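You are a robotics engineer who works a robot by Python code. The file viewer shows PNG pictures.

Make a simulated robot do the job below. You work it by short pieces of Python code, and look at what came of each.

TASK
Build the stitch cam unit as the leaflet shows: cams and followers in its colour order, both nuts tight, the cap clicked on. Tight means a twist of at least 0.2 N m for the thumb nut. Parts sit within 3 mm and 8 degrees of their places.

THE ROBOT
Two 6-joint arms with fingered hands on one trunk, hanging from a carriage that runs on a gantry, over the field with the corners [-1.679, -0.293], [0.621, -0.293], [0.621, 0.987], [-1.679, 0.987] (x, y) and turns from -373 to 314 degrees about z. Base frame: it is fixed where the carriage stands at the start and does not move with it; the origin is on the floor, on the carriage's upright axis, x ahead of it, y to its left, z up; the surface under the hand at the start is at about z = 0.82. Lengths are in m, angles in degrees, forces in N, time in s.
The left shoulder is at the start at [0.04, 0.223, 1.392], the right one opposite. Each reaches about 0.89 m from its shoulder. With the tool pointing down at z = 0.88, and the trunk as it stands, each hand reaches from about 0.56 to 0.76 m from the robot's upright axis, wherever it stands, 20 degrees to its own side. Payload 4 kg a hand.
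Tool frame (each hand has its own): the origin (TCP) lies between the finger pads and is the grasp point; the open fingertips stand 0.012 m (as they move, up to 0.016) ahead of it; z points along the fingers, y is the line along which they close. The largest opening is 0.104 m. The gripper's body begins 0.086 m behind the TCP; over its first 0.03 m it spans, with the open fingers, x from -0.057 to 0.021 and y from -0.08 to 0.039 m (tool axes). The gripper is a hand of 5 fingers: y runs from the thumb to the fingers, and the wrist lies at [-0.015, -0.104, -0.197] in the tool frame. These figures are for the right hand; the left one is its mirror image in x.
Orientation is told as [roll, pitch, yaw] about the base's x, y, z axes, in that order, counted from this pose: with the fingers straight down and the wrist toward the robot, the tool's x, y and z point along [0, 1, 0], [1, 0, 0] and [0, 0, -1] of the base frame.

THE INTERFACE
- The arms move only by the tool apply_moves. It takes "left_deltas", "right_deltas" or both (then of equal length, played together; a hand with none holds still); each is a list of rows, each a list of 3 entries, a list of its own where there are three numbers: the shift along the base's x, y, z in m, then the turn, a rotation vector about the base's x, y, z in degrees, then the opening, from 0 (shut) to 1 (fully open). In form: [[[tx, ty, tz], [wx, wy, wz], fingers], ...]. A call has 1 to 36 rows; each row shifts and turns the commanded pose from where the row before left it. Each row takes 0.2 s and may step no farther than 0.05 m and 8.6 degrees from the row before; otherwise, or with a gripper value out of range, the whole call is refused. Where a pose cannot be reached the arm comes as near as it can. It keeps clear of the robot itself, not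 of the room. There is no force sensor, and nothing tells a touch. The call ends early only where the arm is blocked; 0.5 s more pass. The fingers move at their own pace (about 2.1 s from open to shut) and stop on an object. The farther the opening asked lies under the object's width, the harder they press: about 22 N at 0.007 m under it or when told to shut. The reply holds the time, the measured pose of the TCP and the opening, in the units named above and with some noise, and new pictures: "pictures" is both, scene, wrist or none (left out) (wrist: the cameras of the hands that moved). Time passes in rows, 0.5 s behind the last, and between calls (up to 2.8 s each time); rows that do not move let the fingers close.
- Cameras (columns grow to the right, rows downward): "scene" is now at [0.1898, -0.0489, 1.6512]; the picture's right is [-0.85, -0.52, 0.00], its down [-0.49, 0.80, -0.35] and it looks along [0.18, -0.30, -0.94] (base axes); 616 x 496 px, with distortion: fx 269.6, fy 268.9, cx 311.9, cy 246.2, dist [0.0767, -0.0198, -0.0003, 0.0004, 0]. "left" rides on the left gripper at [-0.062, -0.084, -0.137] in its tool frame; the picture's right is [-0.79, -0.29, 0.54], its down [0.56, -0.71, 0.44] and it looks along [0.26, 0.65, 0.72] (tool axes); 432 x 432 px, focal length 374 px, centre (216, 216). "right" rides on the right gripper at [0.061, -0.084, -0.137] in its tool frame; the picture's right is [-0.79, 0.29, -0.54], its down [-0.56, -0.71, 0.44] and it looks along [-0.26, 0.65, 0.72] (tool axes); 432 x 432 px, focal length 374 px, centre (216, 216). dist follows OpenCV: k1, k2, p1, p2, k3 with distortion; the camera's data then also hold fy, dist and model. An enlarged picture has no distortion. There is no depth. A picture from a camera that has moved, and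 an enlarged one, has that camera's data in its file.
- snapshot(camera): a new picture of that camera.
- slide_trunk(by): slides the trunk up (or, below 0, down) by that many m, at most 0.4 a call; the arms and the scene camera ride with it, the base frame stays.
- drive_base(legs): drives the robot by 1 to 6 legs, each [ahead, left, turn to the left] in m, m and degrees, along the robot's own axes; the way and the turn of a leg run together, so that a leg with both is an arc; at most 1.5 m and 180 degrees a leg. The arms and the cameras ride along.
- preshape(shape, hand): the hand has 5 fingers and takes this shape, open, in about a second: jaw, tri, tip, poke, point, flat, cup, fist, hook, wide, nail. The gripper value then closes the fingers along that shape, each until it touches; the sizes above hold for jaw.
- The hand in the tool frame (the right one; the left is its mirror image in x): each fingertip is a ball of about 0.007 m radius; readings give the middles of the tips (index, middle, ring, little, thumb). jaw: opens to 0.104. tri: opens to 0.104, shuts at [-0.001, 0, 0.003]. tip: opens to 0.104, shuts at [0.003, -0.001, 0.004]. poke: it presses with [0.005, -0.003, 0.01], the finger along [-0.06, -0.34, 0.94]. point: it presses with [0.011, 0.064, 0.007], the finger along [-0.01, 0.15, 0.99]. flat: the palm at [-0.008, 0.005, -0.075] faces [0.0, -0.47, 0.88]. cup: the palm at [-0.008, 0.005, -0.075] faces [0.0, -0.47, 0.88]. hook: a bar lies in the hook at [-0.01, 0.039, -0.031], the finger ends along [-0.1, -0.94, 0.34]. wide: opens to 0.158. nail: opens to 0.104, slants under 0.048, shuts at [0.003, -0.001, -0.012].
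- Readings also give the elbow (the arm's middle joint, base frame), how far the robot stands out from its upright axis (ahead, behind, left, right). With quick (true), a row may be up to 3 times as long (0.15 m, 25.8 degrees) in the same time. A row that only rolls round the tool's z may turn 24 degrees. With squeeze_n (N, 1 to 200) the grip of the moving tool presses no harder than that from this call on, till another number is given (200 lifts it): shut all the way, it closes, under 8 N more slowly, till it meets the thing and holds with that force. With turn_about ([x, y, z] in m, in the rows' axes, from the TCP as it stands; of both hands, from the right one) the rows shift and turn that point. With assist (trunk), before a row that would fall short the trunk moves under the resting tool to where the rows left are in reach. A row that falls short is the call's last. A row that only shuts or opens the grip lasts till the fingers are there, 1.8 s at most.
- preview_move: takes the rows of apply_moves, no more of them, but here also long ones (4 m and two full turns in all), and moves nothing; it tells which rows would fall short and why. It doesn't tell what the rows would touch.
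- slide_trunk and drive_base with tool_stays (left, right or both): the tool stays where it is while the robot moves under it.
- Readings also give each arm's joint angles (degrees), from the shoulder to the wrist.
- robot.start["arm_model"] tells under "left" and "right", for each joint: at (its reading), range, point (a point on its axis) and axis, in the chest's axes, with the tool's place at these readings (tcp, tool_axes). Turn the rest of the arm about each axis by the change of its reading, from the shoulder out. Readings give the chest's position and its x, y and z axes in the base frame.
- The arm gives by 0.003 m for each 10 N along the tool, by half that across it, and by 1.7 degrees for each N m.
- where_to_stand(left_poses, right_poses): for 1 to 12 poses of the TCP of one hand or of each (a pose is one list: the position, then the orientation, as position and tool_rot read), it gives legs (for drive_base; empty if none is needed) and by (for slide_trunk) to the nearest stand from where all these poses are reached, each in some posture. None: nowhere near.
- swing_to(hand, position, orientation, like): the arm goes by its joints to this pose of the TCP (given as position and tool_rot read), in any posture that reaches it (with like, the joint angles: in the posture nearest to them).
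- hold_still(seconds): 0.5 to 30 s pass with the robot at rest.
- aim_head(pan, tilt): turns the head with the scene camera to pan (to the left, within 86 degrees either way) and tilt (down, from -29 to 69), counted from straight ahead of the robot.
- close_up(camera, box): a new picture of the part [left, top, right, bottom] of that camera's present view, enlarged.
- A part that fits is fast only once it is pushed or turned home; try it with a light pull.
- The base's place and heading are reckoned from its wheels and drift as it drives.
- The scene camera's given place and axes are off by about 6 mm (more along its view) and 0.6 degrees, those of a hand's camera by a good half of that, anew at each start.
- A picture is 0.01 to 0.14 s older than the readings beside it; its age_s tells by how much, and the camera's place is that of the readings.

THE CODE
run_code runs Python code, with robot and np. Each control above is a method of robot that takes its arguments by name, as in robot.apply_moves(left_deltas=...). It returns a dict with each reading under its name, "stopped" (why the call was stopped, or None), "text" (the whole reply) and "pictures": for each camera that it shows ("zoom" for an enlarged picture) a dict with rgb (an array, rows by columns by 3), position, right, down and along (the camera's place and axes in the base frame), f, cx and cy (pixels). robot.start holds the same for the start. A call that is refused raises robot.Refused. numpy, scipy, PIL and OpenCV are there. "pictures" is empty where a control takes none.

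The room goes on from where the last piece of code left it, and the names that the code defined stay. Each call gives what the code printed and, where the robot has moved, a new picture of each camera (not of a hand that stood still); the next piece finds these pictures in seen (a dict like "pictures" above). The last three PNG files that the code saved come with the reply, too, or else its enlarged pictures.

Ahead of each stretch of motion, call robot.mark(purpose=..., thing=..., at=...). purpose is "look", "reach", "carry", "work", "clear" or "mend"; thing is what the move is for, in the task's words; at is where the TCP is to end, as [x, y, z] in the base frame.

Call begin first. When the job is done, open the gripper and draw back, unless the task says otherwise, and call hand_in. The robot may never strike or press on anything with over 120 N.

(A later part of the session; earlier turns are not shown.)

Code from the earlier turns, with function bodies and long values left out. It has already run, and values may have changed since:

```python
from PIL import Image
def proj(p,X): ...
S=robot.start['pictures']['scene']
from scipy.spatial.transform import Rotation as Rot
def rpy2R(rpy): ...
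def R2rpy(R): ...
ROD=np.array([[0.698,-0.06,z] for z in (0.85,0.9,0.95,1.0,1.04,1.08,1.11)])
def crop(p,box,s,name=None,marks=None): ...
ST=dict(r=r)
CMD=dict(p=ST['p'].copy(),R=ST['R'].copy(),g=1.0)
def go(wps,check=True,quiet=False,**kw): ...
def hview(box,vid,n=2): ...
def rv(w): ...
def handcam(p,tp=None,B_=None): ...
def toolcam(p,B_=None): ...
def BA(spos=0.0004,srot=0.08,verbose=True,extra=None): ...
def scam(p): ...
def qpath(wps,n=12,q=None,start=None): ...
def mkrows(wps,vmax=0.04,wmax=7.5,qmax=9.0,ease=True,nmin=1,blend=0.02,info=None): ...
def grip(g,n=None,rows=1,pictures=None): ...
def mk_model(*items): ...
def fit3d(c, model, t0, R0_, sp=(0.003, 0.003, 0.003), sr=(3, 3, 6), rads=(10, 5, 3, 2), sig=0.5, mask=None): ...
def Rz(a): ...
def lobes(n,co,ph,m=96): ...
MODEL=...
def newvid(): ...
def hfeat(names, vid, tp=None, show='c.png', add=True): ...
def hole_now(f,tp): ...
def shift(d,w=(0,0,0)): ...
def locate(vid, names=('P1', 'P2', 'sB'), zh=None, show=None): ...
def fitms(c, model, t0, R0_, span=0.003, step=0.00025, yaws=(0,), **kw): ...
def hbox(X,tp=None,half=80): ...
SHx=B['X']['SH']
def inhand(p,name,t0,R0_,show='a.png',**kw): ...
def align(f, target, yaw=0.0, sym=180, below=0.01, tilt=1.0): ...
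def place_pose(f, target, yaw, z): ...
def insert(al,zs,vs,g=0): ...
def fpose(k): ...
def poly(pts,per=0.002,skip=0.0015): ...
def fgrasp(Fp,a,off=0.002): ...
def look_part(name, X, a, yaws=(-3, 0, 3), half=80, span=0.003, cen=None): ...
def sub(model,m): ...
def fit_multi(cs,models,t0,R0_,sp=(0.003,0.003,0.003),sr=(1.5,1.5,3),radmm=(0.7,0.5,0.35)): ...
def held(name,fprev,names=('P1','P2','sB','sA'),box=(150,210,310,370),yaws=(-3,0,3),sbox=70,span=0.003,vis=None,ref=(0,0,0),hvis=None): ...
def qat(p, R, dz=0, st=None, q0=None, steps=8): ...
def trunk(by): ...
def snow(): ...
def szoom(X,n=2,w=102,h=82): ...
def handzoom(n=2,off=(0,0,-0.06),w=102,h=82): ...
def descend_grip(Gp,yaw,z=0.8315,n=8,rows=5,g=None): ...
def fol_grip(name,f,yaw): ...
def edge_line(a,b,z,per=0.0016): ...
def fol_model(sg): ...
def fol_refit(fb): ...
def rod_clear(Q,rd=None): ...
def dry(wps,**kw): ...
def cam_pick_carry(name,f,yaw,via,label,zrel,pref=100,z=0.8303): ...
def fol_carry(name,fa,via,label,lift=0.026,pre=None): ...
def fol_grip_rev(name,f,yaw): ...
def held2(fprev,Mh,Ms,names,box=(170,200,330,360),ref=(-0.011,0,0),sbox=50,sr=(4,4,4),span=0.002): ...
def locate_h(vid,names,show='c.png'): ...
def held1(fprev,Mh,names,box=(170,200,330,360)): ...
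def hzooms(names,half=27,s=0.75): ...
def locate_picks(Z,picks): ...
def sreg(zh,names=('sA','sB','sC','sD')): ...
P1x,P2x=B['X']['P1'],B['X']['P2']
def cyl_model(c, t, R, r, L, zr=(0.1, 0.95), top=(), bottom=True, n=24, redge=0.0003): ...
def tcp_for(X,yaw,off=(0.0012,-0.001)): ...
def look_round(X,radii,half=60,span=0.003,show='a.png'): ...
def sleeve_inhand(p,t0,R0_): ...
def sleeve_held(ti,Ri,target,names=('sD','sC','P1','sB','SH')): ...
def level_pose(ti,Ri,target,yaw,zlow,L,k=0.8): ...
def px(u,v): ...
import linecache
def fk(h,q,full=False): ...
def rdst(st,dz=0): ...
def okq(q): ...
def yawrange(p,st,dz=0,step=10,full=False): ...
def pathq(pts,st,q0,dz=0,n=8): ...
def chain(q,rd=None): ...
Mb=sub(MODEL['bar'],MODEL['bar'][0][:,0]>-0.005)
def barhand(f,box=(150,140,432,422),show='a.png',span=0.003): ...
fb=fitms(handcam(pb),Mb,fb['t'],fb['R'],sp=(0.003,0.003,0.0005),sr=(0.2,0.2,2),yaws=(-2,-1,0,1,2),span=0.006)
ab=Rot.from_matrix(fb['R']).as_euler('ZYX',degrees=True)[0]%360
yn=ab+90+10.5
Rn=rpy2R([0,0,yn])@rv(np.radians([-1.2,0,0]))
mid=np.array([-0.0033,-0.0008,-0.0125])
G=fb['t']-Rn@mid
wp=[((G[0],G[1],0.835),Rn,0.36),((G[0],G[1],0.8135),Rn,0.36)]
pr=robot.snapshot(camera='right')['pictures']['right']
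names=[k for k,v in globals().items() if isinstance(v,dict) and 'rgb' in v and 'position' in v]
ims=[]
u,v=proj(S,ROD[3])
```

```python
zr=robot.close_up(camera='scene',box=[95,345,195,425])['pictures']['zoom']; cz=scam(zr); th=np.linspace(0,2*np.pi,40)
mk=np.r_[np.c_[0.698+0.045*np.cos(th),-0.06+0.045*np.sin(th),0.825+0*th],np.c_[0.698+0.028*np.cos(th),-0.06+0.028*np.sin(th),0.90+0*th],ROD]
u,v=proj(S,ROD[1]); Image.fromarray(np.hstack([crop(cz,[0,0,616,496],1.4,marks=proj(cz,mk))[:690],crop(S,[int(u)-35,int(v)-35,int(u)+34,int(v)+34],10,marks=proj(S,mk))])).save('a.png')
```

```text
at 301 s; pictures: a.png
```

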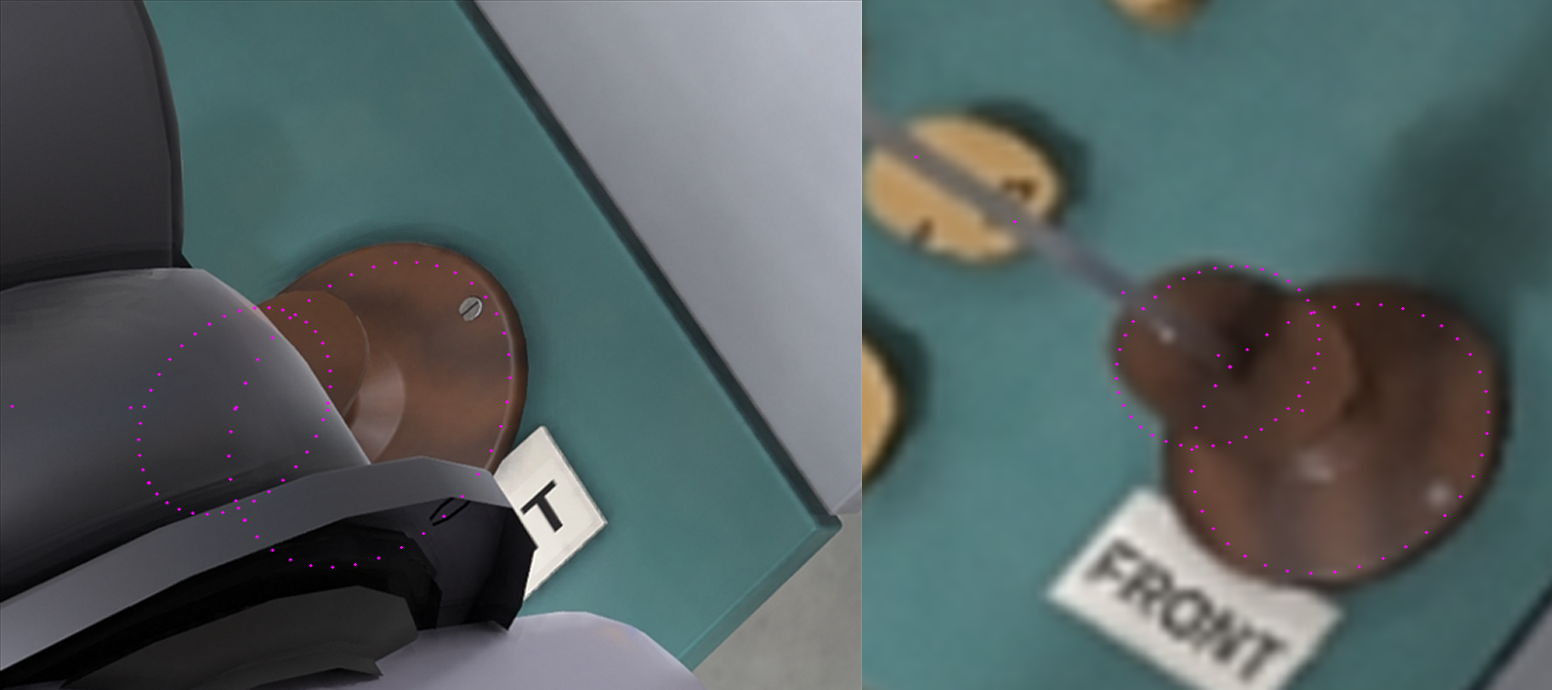

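```python
wp=[((G[0],G[1],0.835),Rn,0.36),((G[0],G[1],0.8138),Rn,0.36)]
robot.mark(purpose="reach",thing="bar",at=[G[0],G[1],0.815])
r=go(wp,vmax=0.009,qmax=4)
print(r['left_fingertips'])
f0=dict(t=ST['R'].T@(fb['t']-ST['p']),R=ST['R'].T@fb['R']); fn=barhand(f0,box=(130,100,432,402)); print(Rot.from_matrix(np.diag([1.,-1,-1])@fn['R']).as_euler('ZYX',degrees=True))
```

```text
t=302.8 6 rows; at [ 0.5791 -0.3015  0.8163] [-0.1, -0.9, -64.1] err mm [ 0.  -1.6  2.5] w 0.0368 q [-49.2, 37.1, 0.0, 76.5, -0.9, -51.4, 139.5] chest [0.5514, 0.3434, 1.4638]
[[-0.0076, 0.0247, -0.0117], [0.0089, -0.0022, -0.047], [0.0264, -0.0072, -0.0552], [0.0424, -0.0098, -0.0619], [0.0004, -0.0274, -0.0122]]
in tool [ -2.79  -0.95 -12.83] change [ 0.96  0.    0.93 -0.35 -0.32 -0.16] inl 0.89
[169.7234  -0.307   -1.4062]
at 303 s; pictures: scene, left, a.png
```

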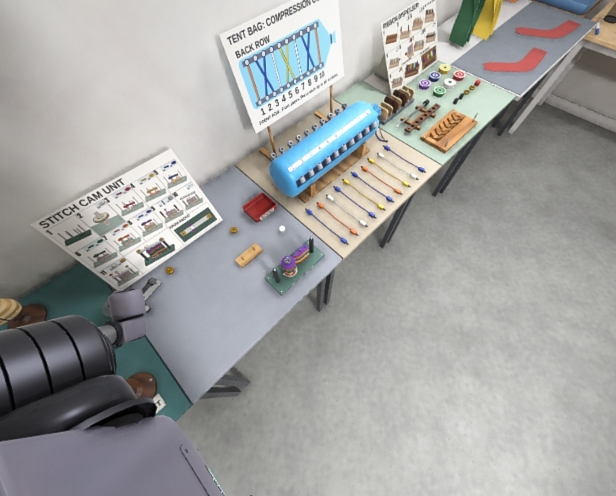

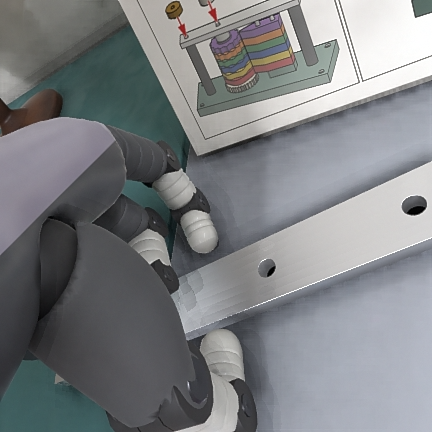

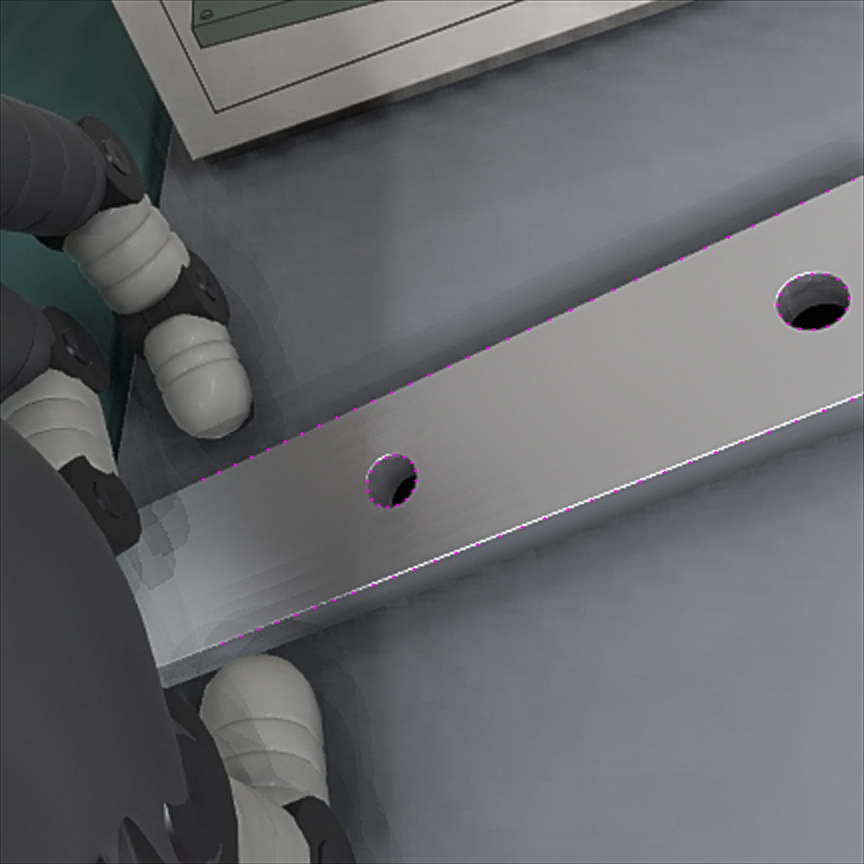

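```python
r=grip(0.0,8,rows=4)
fn1=barhand(fn,box=(130,100,432,402),show='b.png')
robot.mark(purpose="carry",thing="bar",at=[0.11,-0.027,0.92])
r=go([(CMD['p']+[0,0,0.012],None,0)],vmax=0.004,ease=False); print(r['left_fingertips'])
fn2=barhand(fn1,box=(130,100,432,402))
```

```text
t=304.7 w 0.021 at [ 0.5788 -0.3015  0.8165] [-0.1, -0.9, -64.1] tips [[-0.0071, 0.0157, -0.0117], [0.0091, -0.0027, -0.0558], [-0.0012, -0.02, -0.014]] None
in tool [ -2.53  -1.11 -12.7 ] change [-0.23 -0.2  -0.13  0.06  0.09 -0.1 ] inl 0.83
t=305.8 3 rows; at [ 0.5798 -0.3015  0.8284] [-0.1, -0.9, -64.1] err mm [ 0.7 -1.6  2.6] w 0.0208 q [-52.1, 38.9, 0.0, 80.2, 0.2, -52.9, 141.3] chest [0.5514, 0.3435, 1.4638]
[[-0.0071, 0.0157, -0.0117], [0.0099, -0.0024, -0.0584], [0.0263, -0.0048, -0.0654], [0.0424, -0.0087, -0.0704], [-0.0003, -0.0196, -0.0135]]
in tool [ -2.46  -1.21 -12.28] change [-0.06 -0.1  -0.42  1.59 -0.1  -0.11] inl 0.77
at 306 s; pictures: scene, left, b.png, a.png
```

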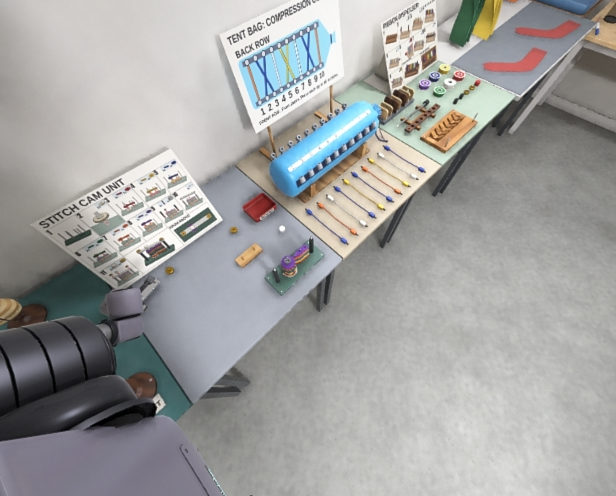

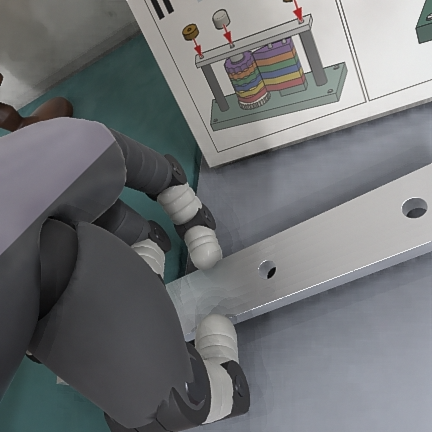

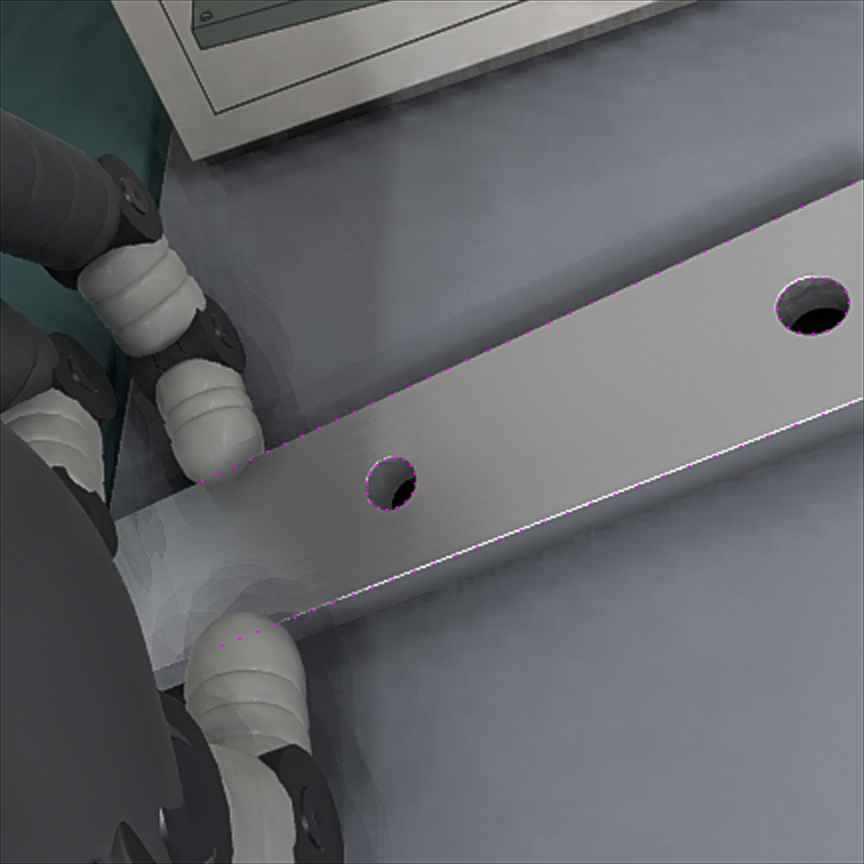

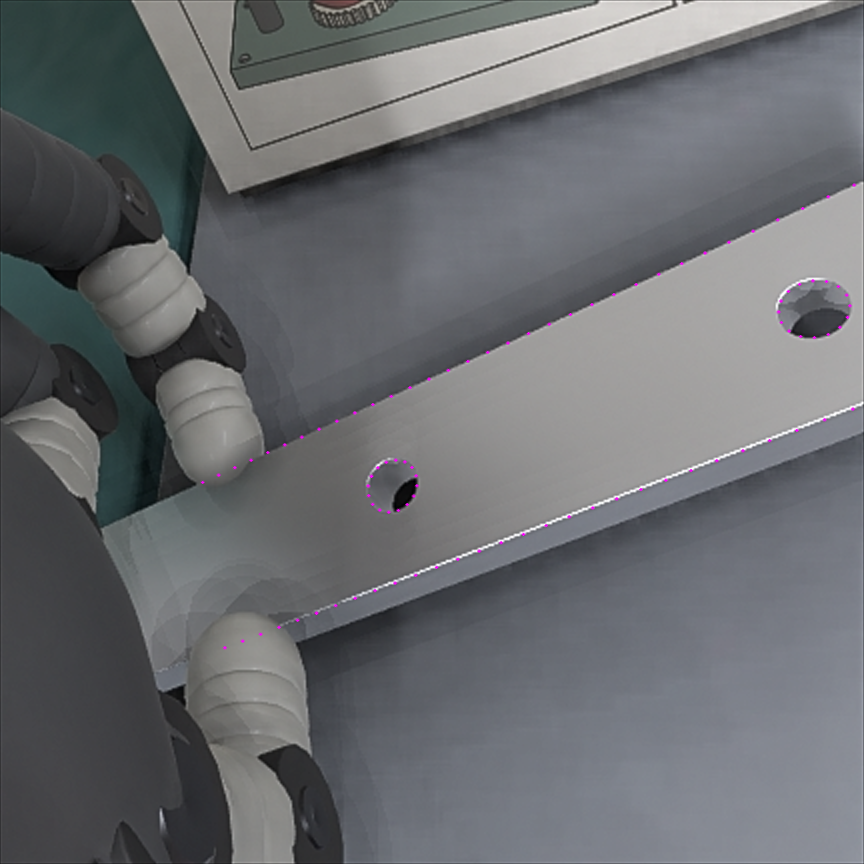

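```python
def Rbar(yaw): return rpy2R([0,0,yaw])@rv(np.radians([-1.2,0,0]))
wp=[((0.570,-0.295,0.845),Rbar(yn),0),((0.53,-0.275,0.850),Rbar(yn-3),0)]
dry(wp,vmax=0.012)
r=go(wp,vmax=0.012,qmax=4); print(r['left_fingertips'])
fn3=barhand(fn2,box=(130,100,432,402))
```

```text
7 rows; q min [-54.  38.   0.  79.  -0. -62. 140.] max [-51.  41.   0.  90.   2. -53. 143.] end [-52.  40.   0.  90.  -0. -62. 140.] ik err 0.0000 rod [0.165 0.092 0.083 0.151 0.206 0.206]
   every row is in reach
t=307.5 7 rows; at [ 0.5308 -0.2749  0.8516] [-0.1, -1.0, -66.8] err mm [0.8 0.1 1.6] w 0.0208 q [-52.6, 40.8, 0.0, 90.5, 0.3, -61.6, 140.4] chest [0.5513, 0.3435, 1.4638]
[[-0.0071, 0.0157, -0.0117], [0.0099, -0.0024, -0.0584], [0.0263, -0.0048, -0.0654], [0.0424, -0.0087, -0.0704], [-0.0003, -0.0196, -0.0135]]
in tool [ -2.53  -1.26 -12.19] change [ 0.08 -0.03 -0.09  0.16 -0.03 -0.06] inl 0.76
at 307 s; pictures: scene, left, a.png
```

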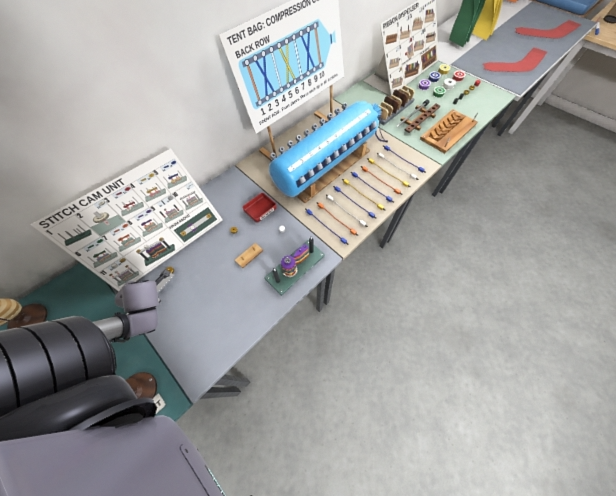

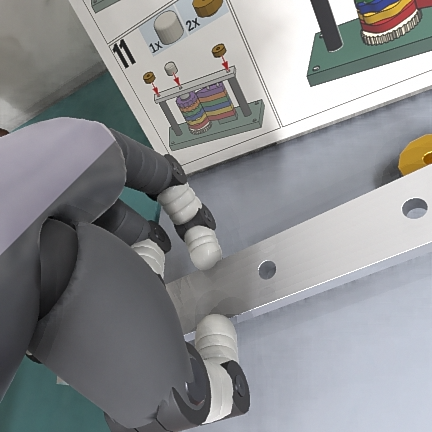

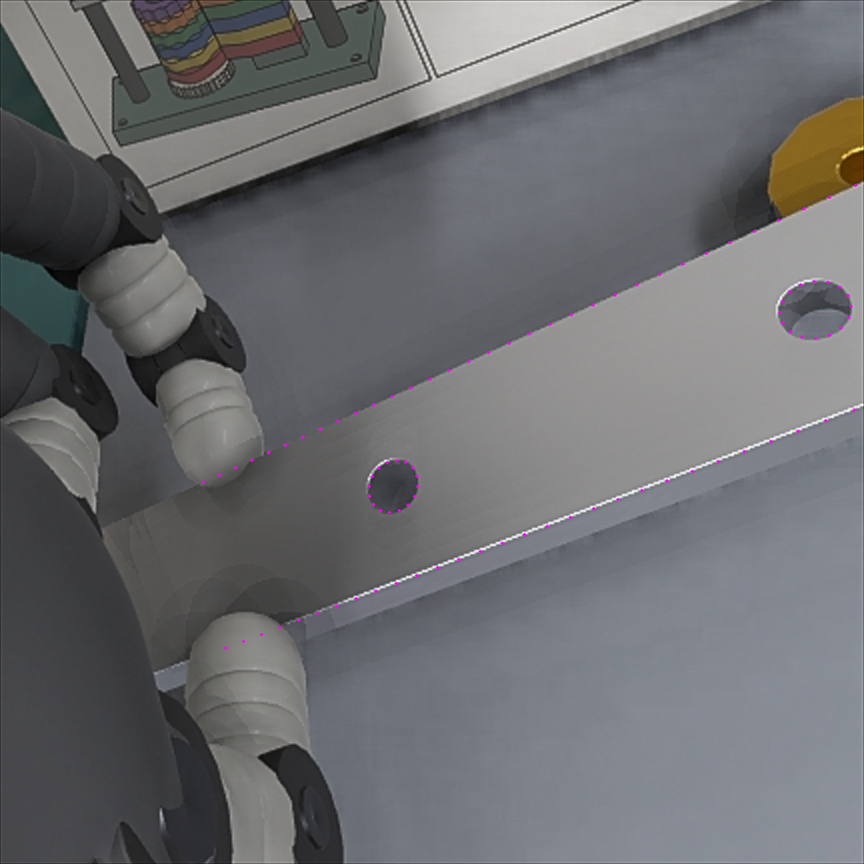

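```python
BT=np.r_[(P1x[:2]+P2x[:2])/2,0.9625]; aT=np.degrees(np.arctan2(*(P1x-P2x)[1::-1]))
Rt=Rz(aT)@fn3['R'].T; pt_=BT-Rt@fn3['t']; print(pt_,R2rpy(Rt))
wp=[((0.41,-0.21,0.885),Rbar(272),0),((0.29,-0.14,0.955),Rbar(205),0),((0.17,-0.07,0.968),Rbar(130),0),(pt_+[0,0,0.012],Rt,0),(pt_,Rt,0)]
kw=dict(vmax=[0.025,0.025,0.025,0.02,0.008],qmax=6.5,wmax=6.5,blend=0.015)
dry(wp,**kw)
```

```text
[ 0.1075 -0.026   0.9503] [  0.4227   0.3389 100.5972]
37 rows; q min [-52.  29.   0.  84. -16. -92. -81.] max [ 12.  56.   0. 113.  75. -26. 140.] end [ 12.  29.   0.  84.  64. -91. -81.] ik err 0.0000 rod [0.133 0.094 0.094 0.178 0.225 0.225]
   every row is in reach
at 307 s; pictures: scene
```

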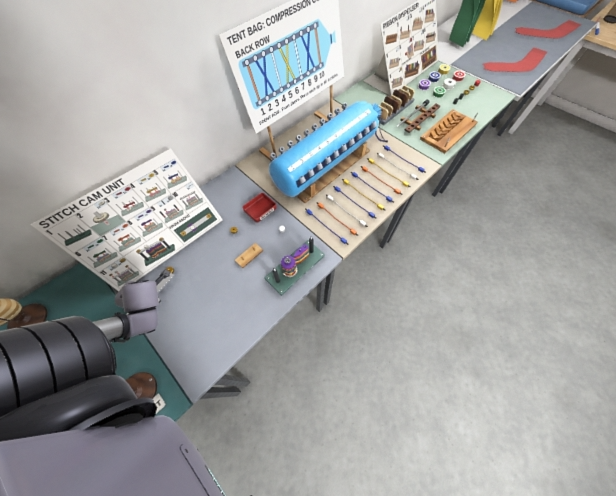

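```python
kw['wmax']=6.8; kw['qmax']=6.8
r=go(wp,**kw); print(r['left_fingertips'])
fn4=barhand(fn3,box=(130,100,432,402))
```

```text
t=314.9 35 rows; at [ 0.1077 -0.0273  0.9534] [0.2, 0.7, 100.7] err mm [ 0.2 -1.3  3.1] w 0.0185 q [12.2, 28.8, 0.0, 84.4, 64.3, -91.5, -80.0] chest [0.5514, 0.3434, 1.4638]
[[-0.0076, 0.0153, -0.0114], [0.0099, -0.0024, -0.0584], [0.0272, -0.0036, -0.0654], [0.0424, -0.007, -0.0706], [0.0009, -0.0192, -0.0124]]
in tool [-1.78 -1.57 -9.93] change [-0.7  -0.45 -2.25  3.58 -0.79 -1.05] inl 0.75
at 315 s; pictures: scene, left, a.png
```

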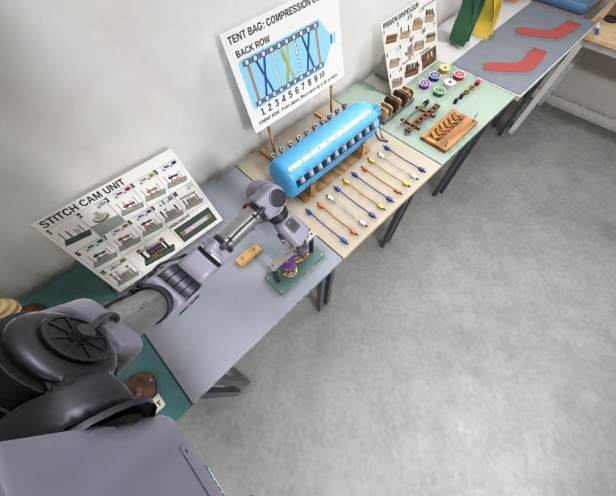

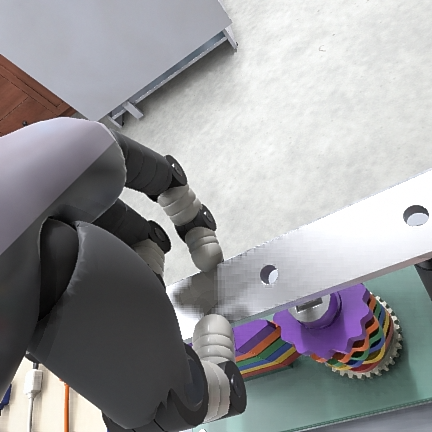

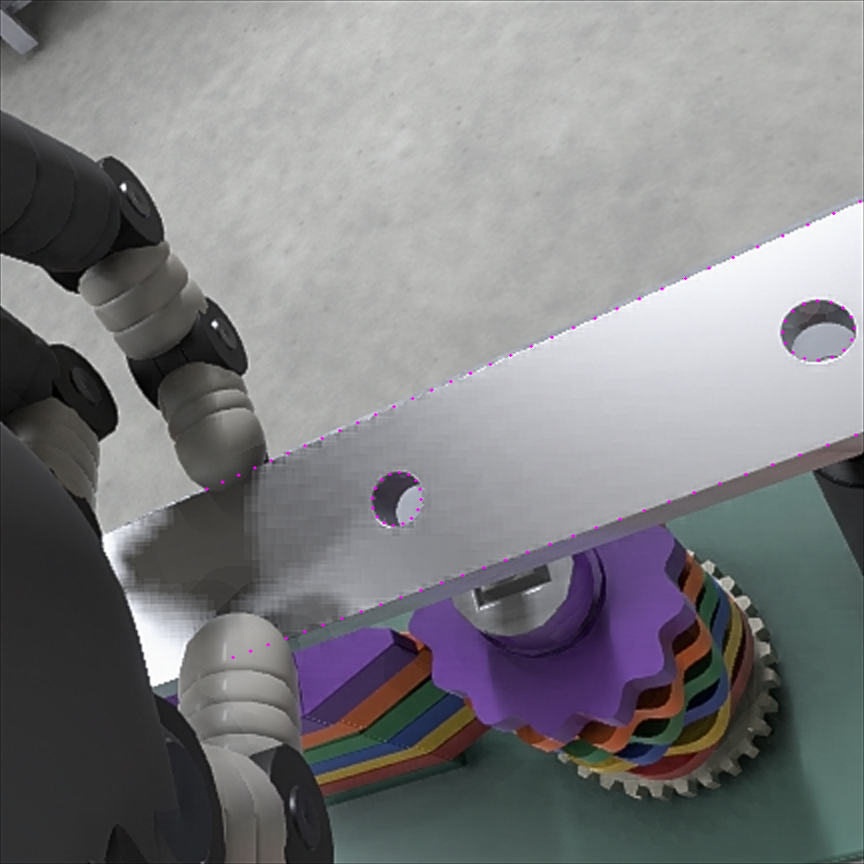

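```python
def bar_held(f,names=('sA','sB','sC','sD')):
    vid=newvid(); p=hview([130,100,432,402],vid); g=fitms(toolcam(p),Mb,f['t'],f['R'],sp=(0.003,0.003,0.003),sr=(3,3,3),span=0.002,yaws=(-1,0,1)); print('in tool',(g['t']*1e3).round(2),'change',g['v'].round(2),'inl %.2f'%g['inl'])
    zh=handzoom(off=(0,0,0.0),n=2); tp=locate(vid,names,zh=zh); t,R=tp[0]+tp[1]@g['t'],tp[1]@g['R']
    zb=szoom(np.r_[BT[:2],0.93],2); cs=sreg(zb); ch=handcam(p,tp); MB=MODEL['bar']; Ms=sub(MB,(MB[0][:,0]>0.02)|(MB[0][:,0]<-0.06))
    g2=fitms(cs,Ms,t,R,span=0.003,sp=(0.003,0.003,0.0001),sr=(0.1,0.1,1),rads=(2,1.5),yaws=(-1,-0.5,0,0.5,1)); print('  head camera',g2['v'].round(2),'inl %.2f'%g2['inl'])
    t2,R2,oks,v=fit_multi([ch,cs],[Mb,Ms],t,R,sp=(0.002,0.002,0.002),sr=(3,2,1),radmm=(1.5,1.0,0.7,0.5)); print('  joint',(v[:3]*1e3).round(2),np.degrees(v[3:]).round(2),[float(round(o.mean(),2)) for o in oks])
    for nm,hx,X in (('P1',0.083,P1x),('SH',0.027,SHx),('P2',-0.083,P2x)):
        b=t2+R2@[hx,0,-0.0075]; print('  ',nm,'hole (lower face) off',((b[:2]-X[:2])*1e3).round(2),'z %.4f'%b[2])
    print('   rpy',Rot.from_matrix(R2).as_euler('xyz',degrees=True).round(2))
    Image.fromarray(np.hstack([crop(p,[0,0,432,432],2,marks=proj(ch,t2+Mb[0]@R2.T))[:860],crop(cs,[100,30,530,460],2,marks=np.r_[proj(cs,t2+Ms[0]@R2.T),proj(cs,np.array([P1x,SHx,P2x]))])])).save('a.png')
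    return dict(T=t2,RR=R2,tp=tp,t=g['t'],R=g['R'],cs=cs,ch=ch)
fbh=bar_held(fn4)
```

```text
in tool [-1.77 -1.51 -9.81] change [-0.02  0.05 -0.13  0.19 -0.01 -0.  ] inl 0.78
  sD off mm [-2.74  3.72] r 4.09 inl 0.25 REJECTED
  true-read mm [ 0.19  0.73 -0.39] [-0.01 -0.   -0.01] n 0 4 scene shift px [-0.1 -0.6] max res 0.2
  scene reg [-0.3 -0.4] 3
  head camera [ 0.21 -0.23  0.    0.02  0.02  0.19] inl 0.85
  joint [ 0.15 -0.13  0.12] [0.33 0.13 0.13] [0.71, 0.82]
   P1 hole (lower face) off [-0.14 -1.77] z 0.9568
   SH hole (lower face) off [-0.08 -0.92] z 0.9559
   P2 hole (lower face) off [-0.01  0.69] z 0.9541
   rpy [ 3.79 -0.93 -0.8 ]
at 315 s; pictures: a.png
```

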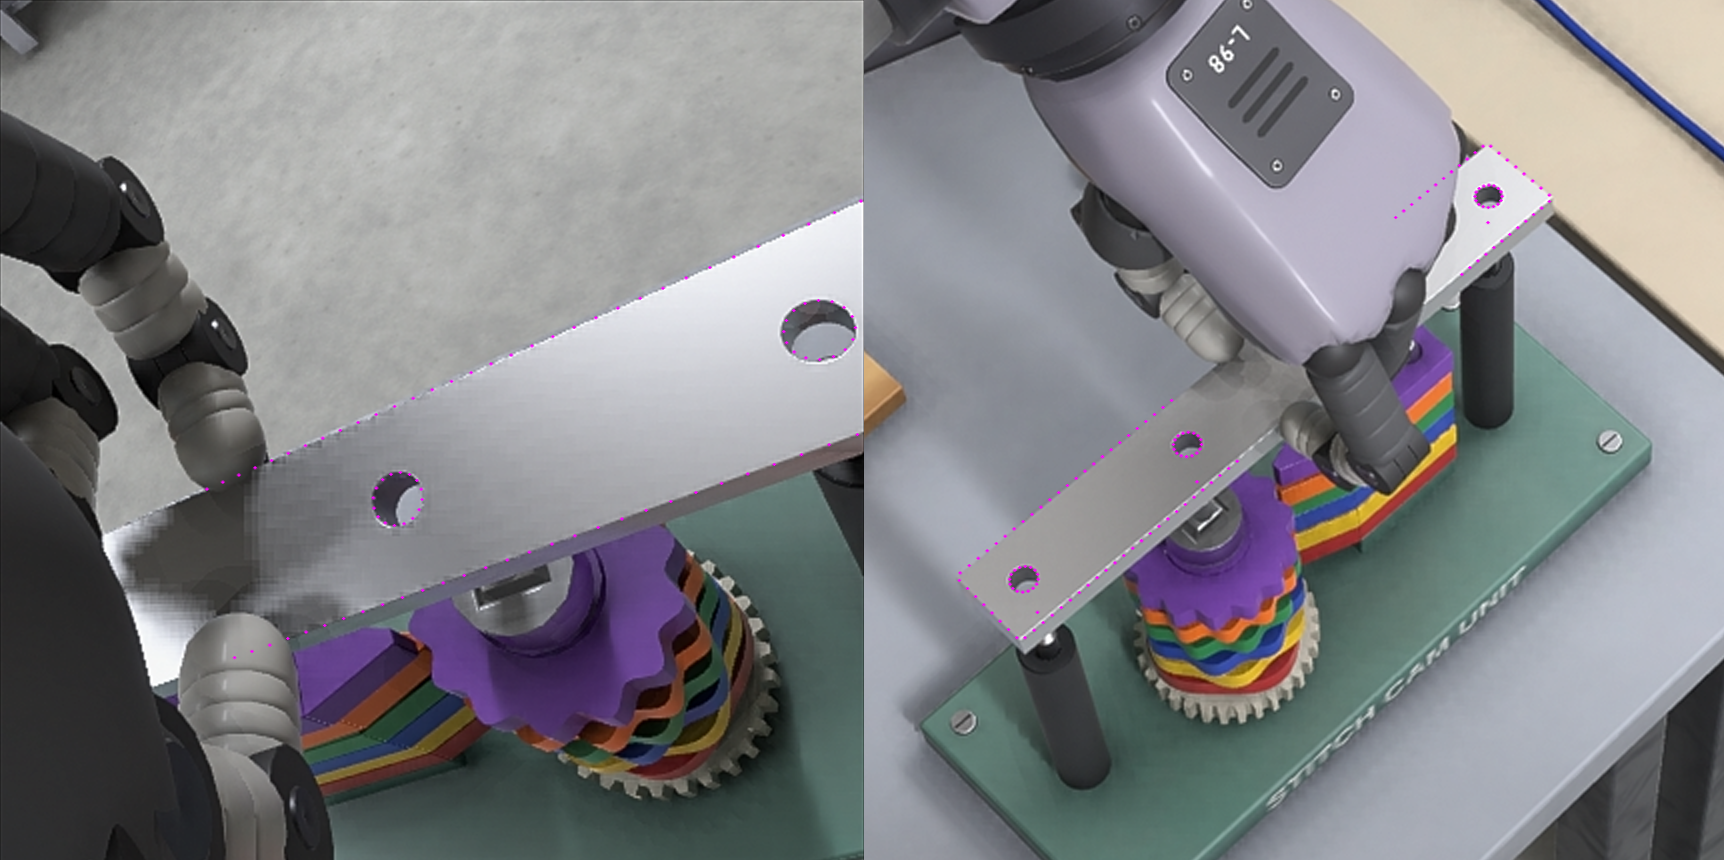

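```python
def bar_corr(f,zlow,k=1.0):
    t,R=f['T'],f['RR']; W=rv(Rot.from_matrix(Rz(aT)@R.T).as_rotvec()*k); bot=t+R@[0,0,-0.0075]; bot2=f['tp'][0]+W@(bot-f['tp'][0])
    return CMD['p']+np.r_[BT[:2],zlow]-bot2, W@CMD['R']
p1,R1=bar_corr(fbh,0.9495)
r=go([(p1,R1,0)],vmax=0.004,wmax=2.5,ease=False)
fbh2=bar_held(fbh)
```

```text
t=315.6 2 rows; at [ 0.1078 -0.0273  0.947 ] [1.8, 4.0, 101.4] err mm [ 0.3 -1.6  2.6] w 0.0188 q [10.9, 27.2, 0.0, 86.6, 59.2, -90.2, -79.1] chest [0.5514, 0.3435, 1.4638]
in tool [-2.09 -1.74 -9.69] change [ 0.36 -0.17 -0.11  0.45 -0.06  1.19] inl 0.75
  sC off mm [1.42 1.34] r 3.39 inl 0.23 REJECTED
  sD off mm [-2.52 -1.15] r 3.60 inl 0.19 REJECTED
  true-read mm [-0.11  0.58 -0.17] [-0.01  0.    0.  ] n 0 4 scene shift px [-0.4 -0.2] max res 0.4
  scene reg [-0.3 -0.1] 4
  head camera [ 0.07 -0.07 -0.    0.01  0.    0.33] inl 0.85
  joint [ 0.03 -0.07 -0.05] [0.51 0.27 0.19] [0.72, 0.75]
   P1 hole (lower face) off [-0.07  1.04] z 0.9489
   SH hole (lower face) off [-0.01 -0.01] z 0.9490
   P2 hole (lower face) off [ 0.05 -2.12] z 0.9491
   rpy [0.87 0.04 1.14]
at 316 s; pictures: scene, left, a.png
```

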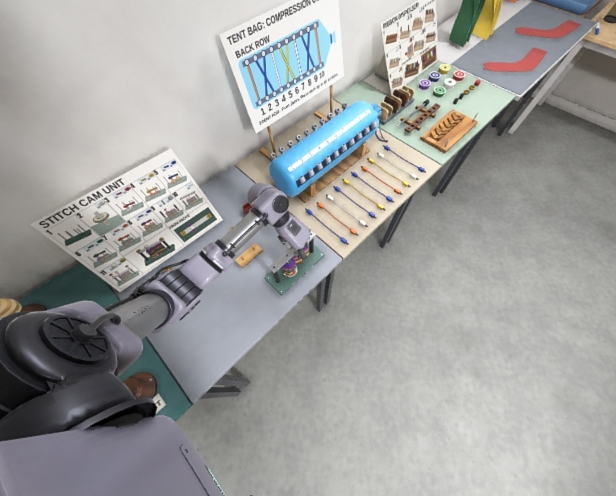

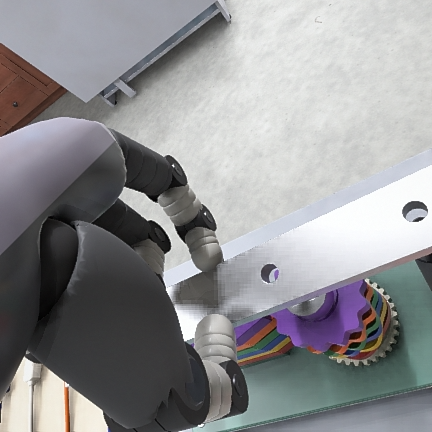

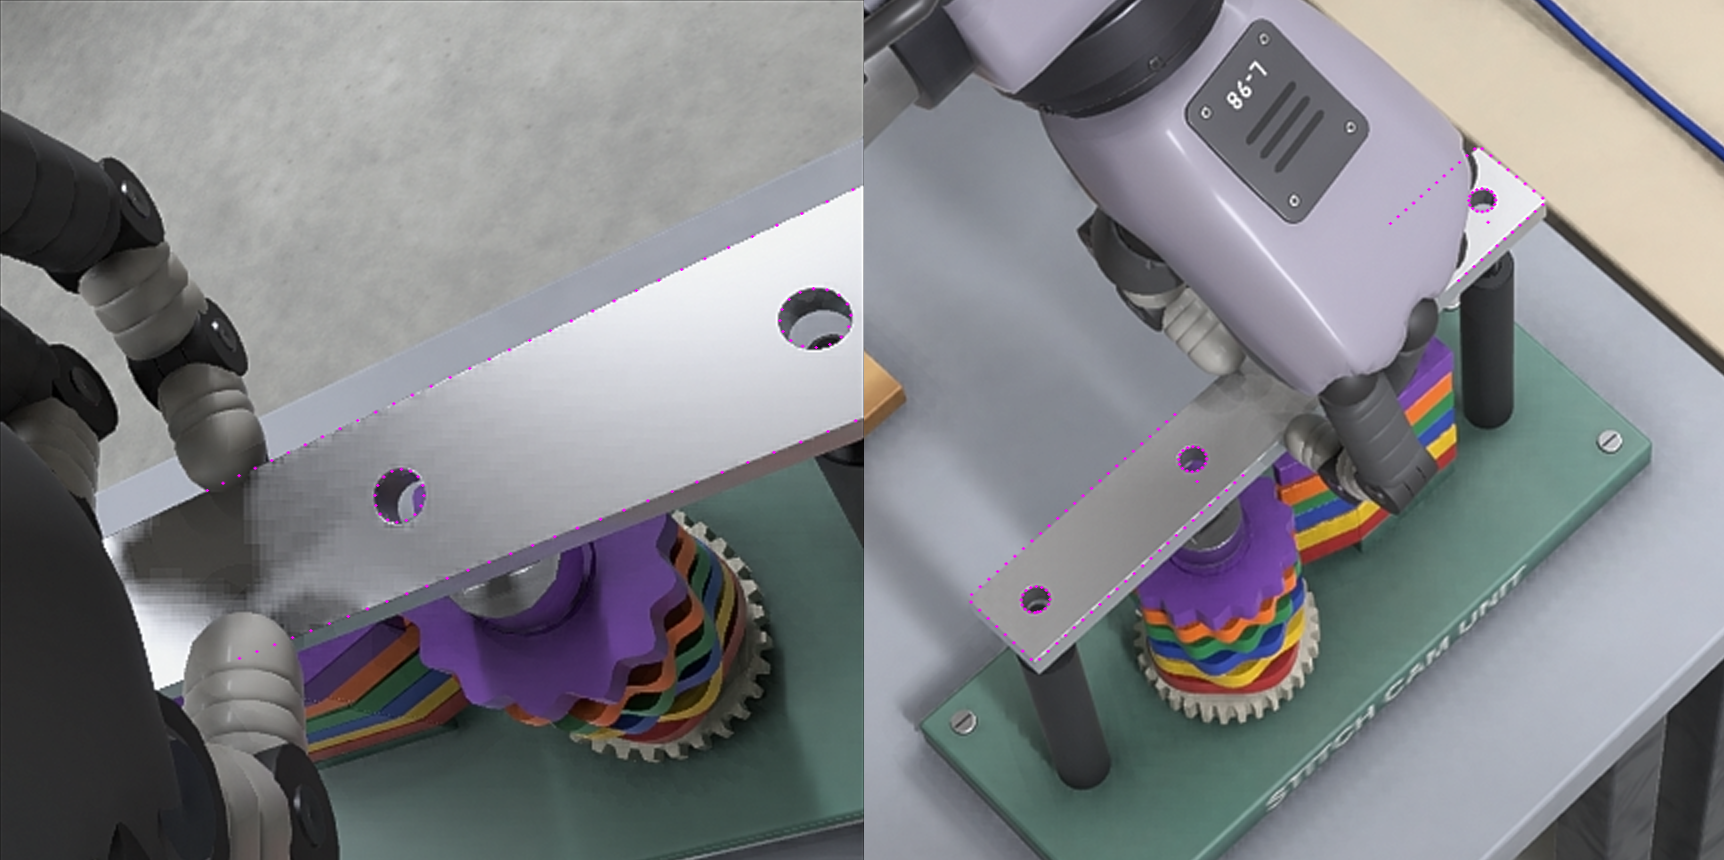

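```python
p1,R1=bar_corr(fbh2,0.9487)
r=go([(p1,R1,0)],vmax=0.004,wmax=0.5,ease=False)
fbh3=bar_held(fbh2)
```

```text
t=316.6 3 rows; at [ 0.1067 -0.0263  0.9476] [1.7, 5.1, 100.4] err mm [-0.8 -1.2  3.6] w 0.0188 q [11.4, 26.4, 0.0, 86.5, 57.5, -91.4, -79.7] chest [0.5514, 0.3434, 1.4638]
in tool [-2.1  -1.73 -9.63] change [-0.    0.   -0.06  0.09  0.06  0.04] inl 0.76
  sC off mm [-0.33  1.51] r 3.50 inl 0.21 REJECTED
  sD off mm [-3.02 -1.84] r 3.64 inl 0.21 REJECTED
  true-read mm [ 0.14  0.51 -0.3 ] [-0.01  0.   -0.  ] n 0 4 scene shift px [-1.1 -0.5] max res 0.4
  scene reg [-1.1 -0.2] 3
  head camera [-0.02 -0.2  -0.    0.01  0.01  0.33] inl 0.81
  joint [ 0.02 -0.1   0.13] [0.34 0.31 0.17] [0.7, 0.72]
   P1 hole (lower face) off [-0.95  0.51] z 0.9498
   SH hole (lower face) off [-0.9   0.41] z 0.9497
   P2 hole (lower face) off [-0.85  0.16] z 0.9494
   rpy [-0.27 -0.15  0.17]
at 317 s; pictures: scene, a.png
```

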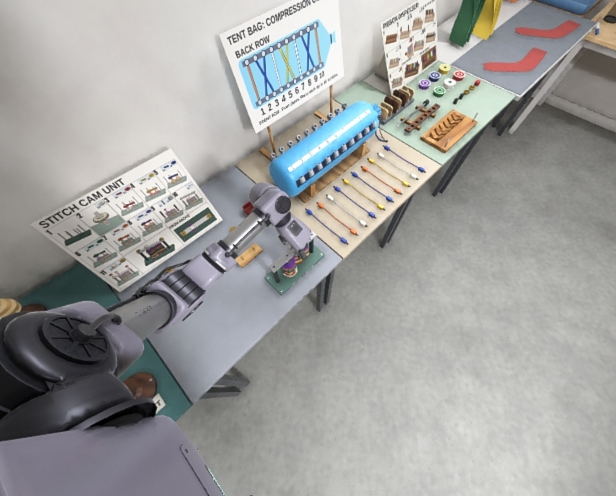

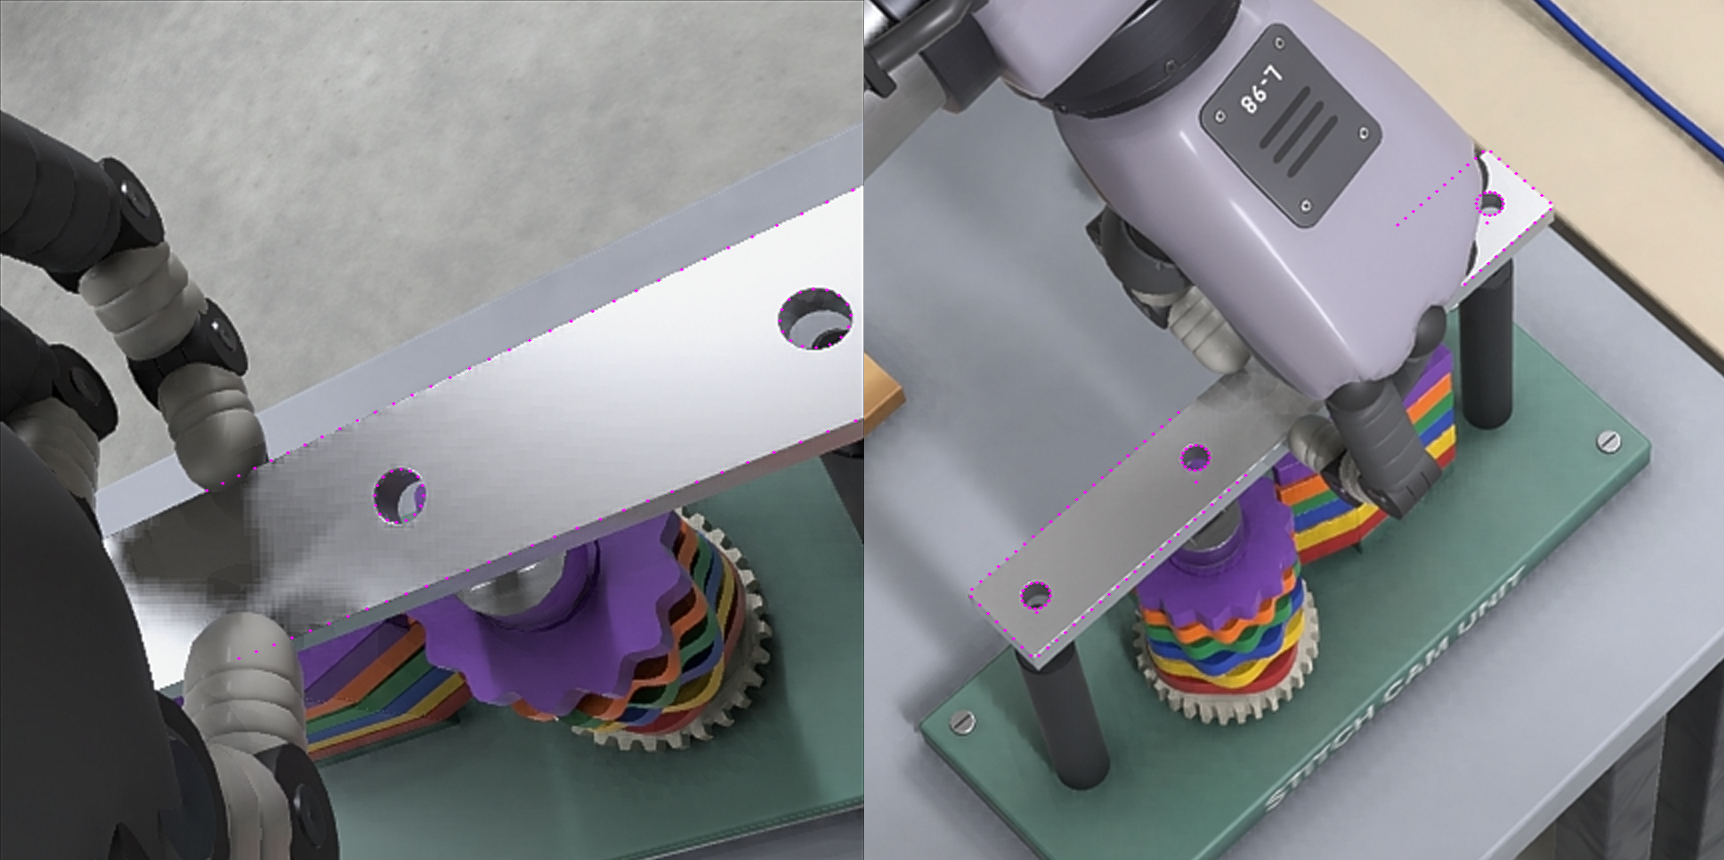

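```python
p1=CMD['p']+[0.0003,-0.0001,-0.009]
r=go([(p1,None,0)],vmax=0.0025,ease=False)
fbh4=bar_held(fbh3)
```

```text
t=317.7 4 rows; at [ 0.109  -0.0274  0.9382] [1.7, 5.1, 100.4] err mm [ 1.2 -2.2  3.2] w 0.0188 q [11.3, 26.0, 0.0, 85.1, 57.1, -90.5, -80.9] chest [0.5514, 0.3435, 1.4638]
in tool [-2.1  -1.69 -9.47] change [-0.01  0.03 -0.16  0.16  0.21  0.01] inl 0.80
  sC off mm [3.08 0.64] r 4.49 inl 0.17 REJECTED
  sD off mm [-2.16  2.64] r 3.32 inl 0.31 REJECTED
  true-read mm [-0.48  0.34  0.  ] [-0.   -0.01  0.  ] n 0 4 scene shift px [-0.2 -0.3] max res 0.4
  scene reg [-0.2 -0.2] 3
  head camera [ 0.09 -0.25  0.01  0.01  0.03  0.27] inl 0.83
  joint [ 0.11 -0.13  0.22] [0.22 0.27 0.15] [0.73, 0.72]
   P1 hole (lower face) off [ 0.8  -0.77] z 0.9404
   SH hole (lower face) off [ 0.85 -0.86] z 0.9404
   P2 hole (lower face) off [ 0.89 -1.08] z 0.9404
   rpy [-0.23  0.01  0.16]
at 318 s; pictures: scene, left, a.png
```

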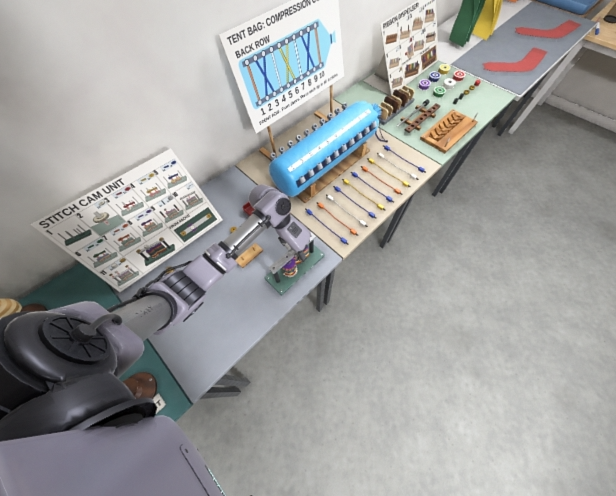

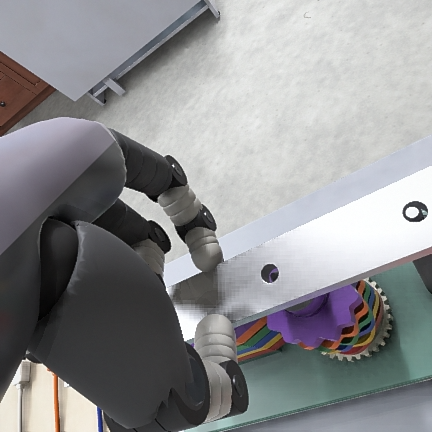

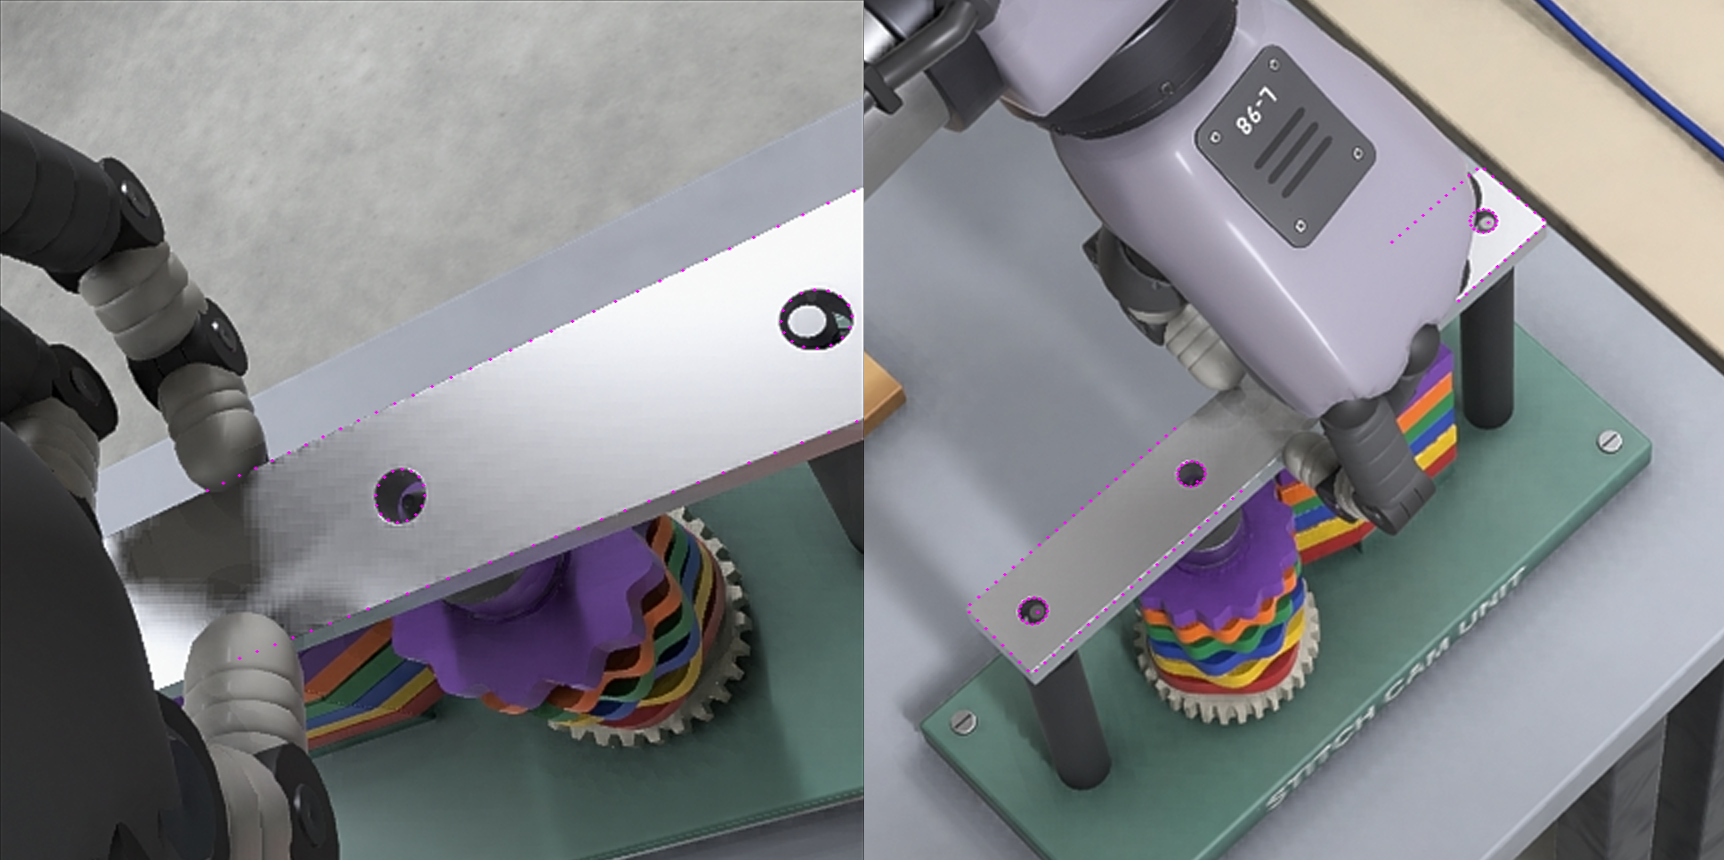

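```python
p1=CMD['p']+[-0.0007,0.0008,-0.003]
r=go([(p1,None,0),(p1+[0,0,-0.0143],None,0)],vmax=0.0035,ease=False,blend=0.0005)
fbh5=bar_held(fbh4)
```

```text
t=319.0 5 rows; at [ 0.1088 -0.0259  0.9219] [1.7, 5.1, 100.4] err mm [ 1.7 -1.5  4.2] w 0.0191 q [11.8, 24.7, 0.0, 82.0, 55.8, -89.0, -83.3] chest [0.5513, 0.3433, 1.4639]
in tool [-2.19 -1.58 -9.63] change [ 0.07  0.13  0.15 -0.5   0.14  0.15] inl 0.70
  sC off mm [ 2.31 -1.2 ] r 2.84 inl 0.25 REJECTED
  sD off mm [2.84 0.6 ] r 3.50 inl 0.02 REJECTED
  true-read mm [-0.63 -0.    0.24] [-0.   -0.01  0.  ] n 0 4 scene shift px [-0.2 -0.5] max res 0.3
  scene reg [-0.1 -0.4] 3
  head camera [-0.07 -0.24 -0.    0.01 -0.    0.1 ] inl 0.80
  joint [ 0.04 -0.12  0.26] [-0.06  0.09  0.06] [0.66, 0.73]
   P1 hole (lower face) off [0.45 0.52] z 0.9246
   SH hole (lower face) off [0.49 0.38] z 0.9246
   P2 hole (lower face) off [0.54 0.04] z 0.9245
   rpy [-1.   -0.03  0.21]
at 319 s; pictures: scene, left, a.png
```

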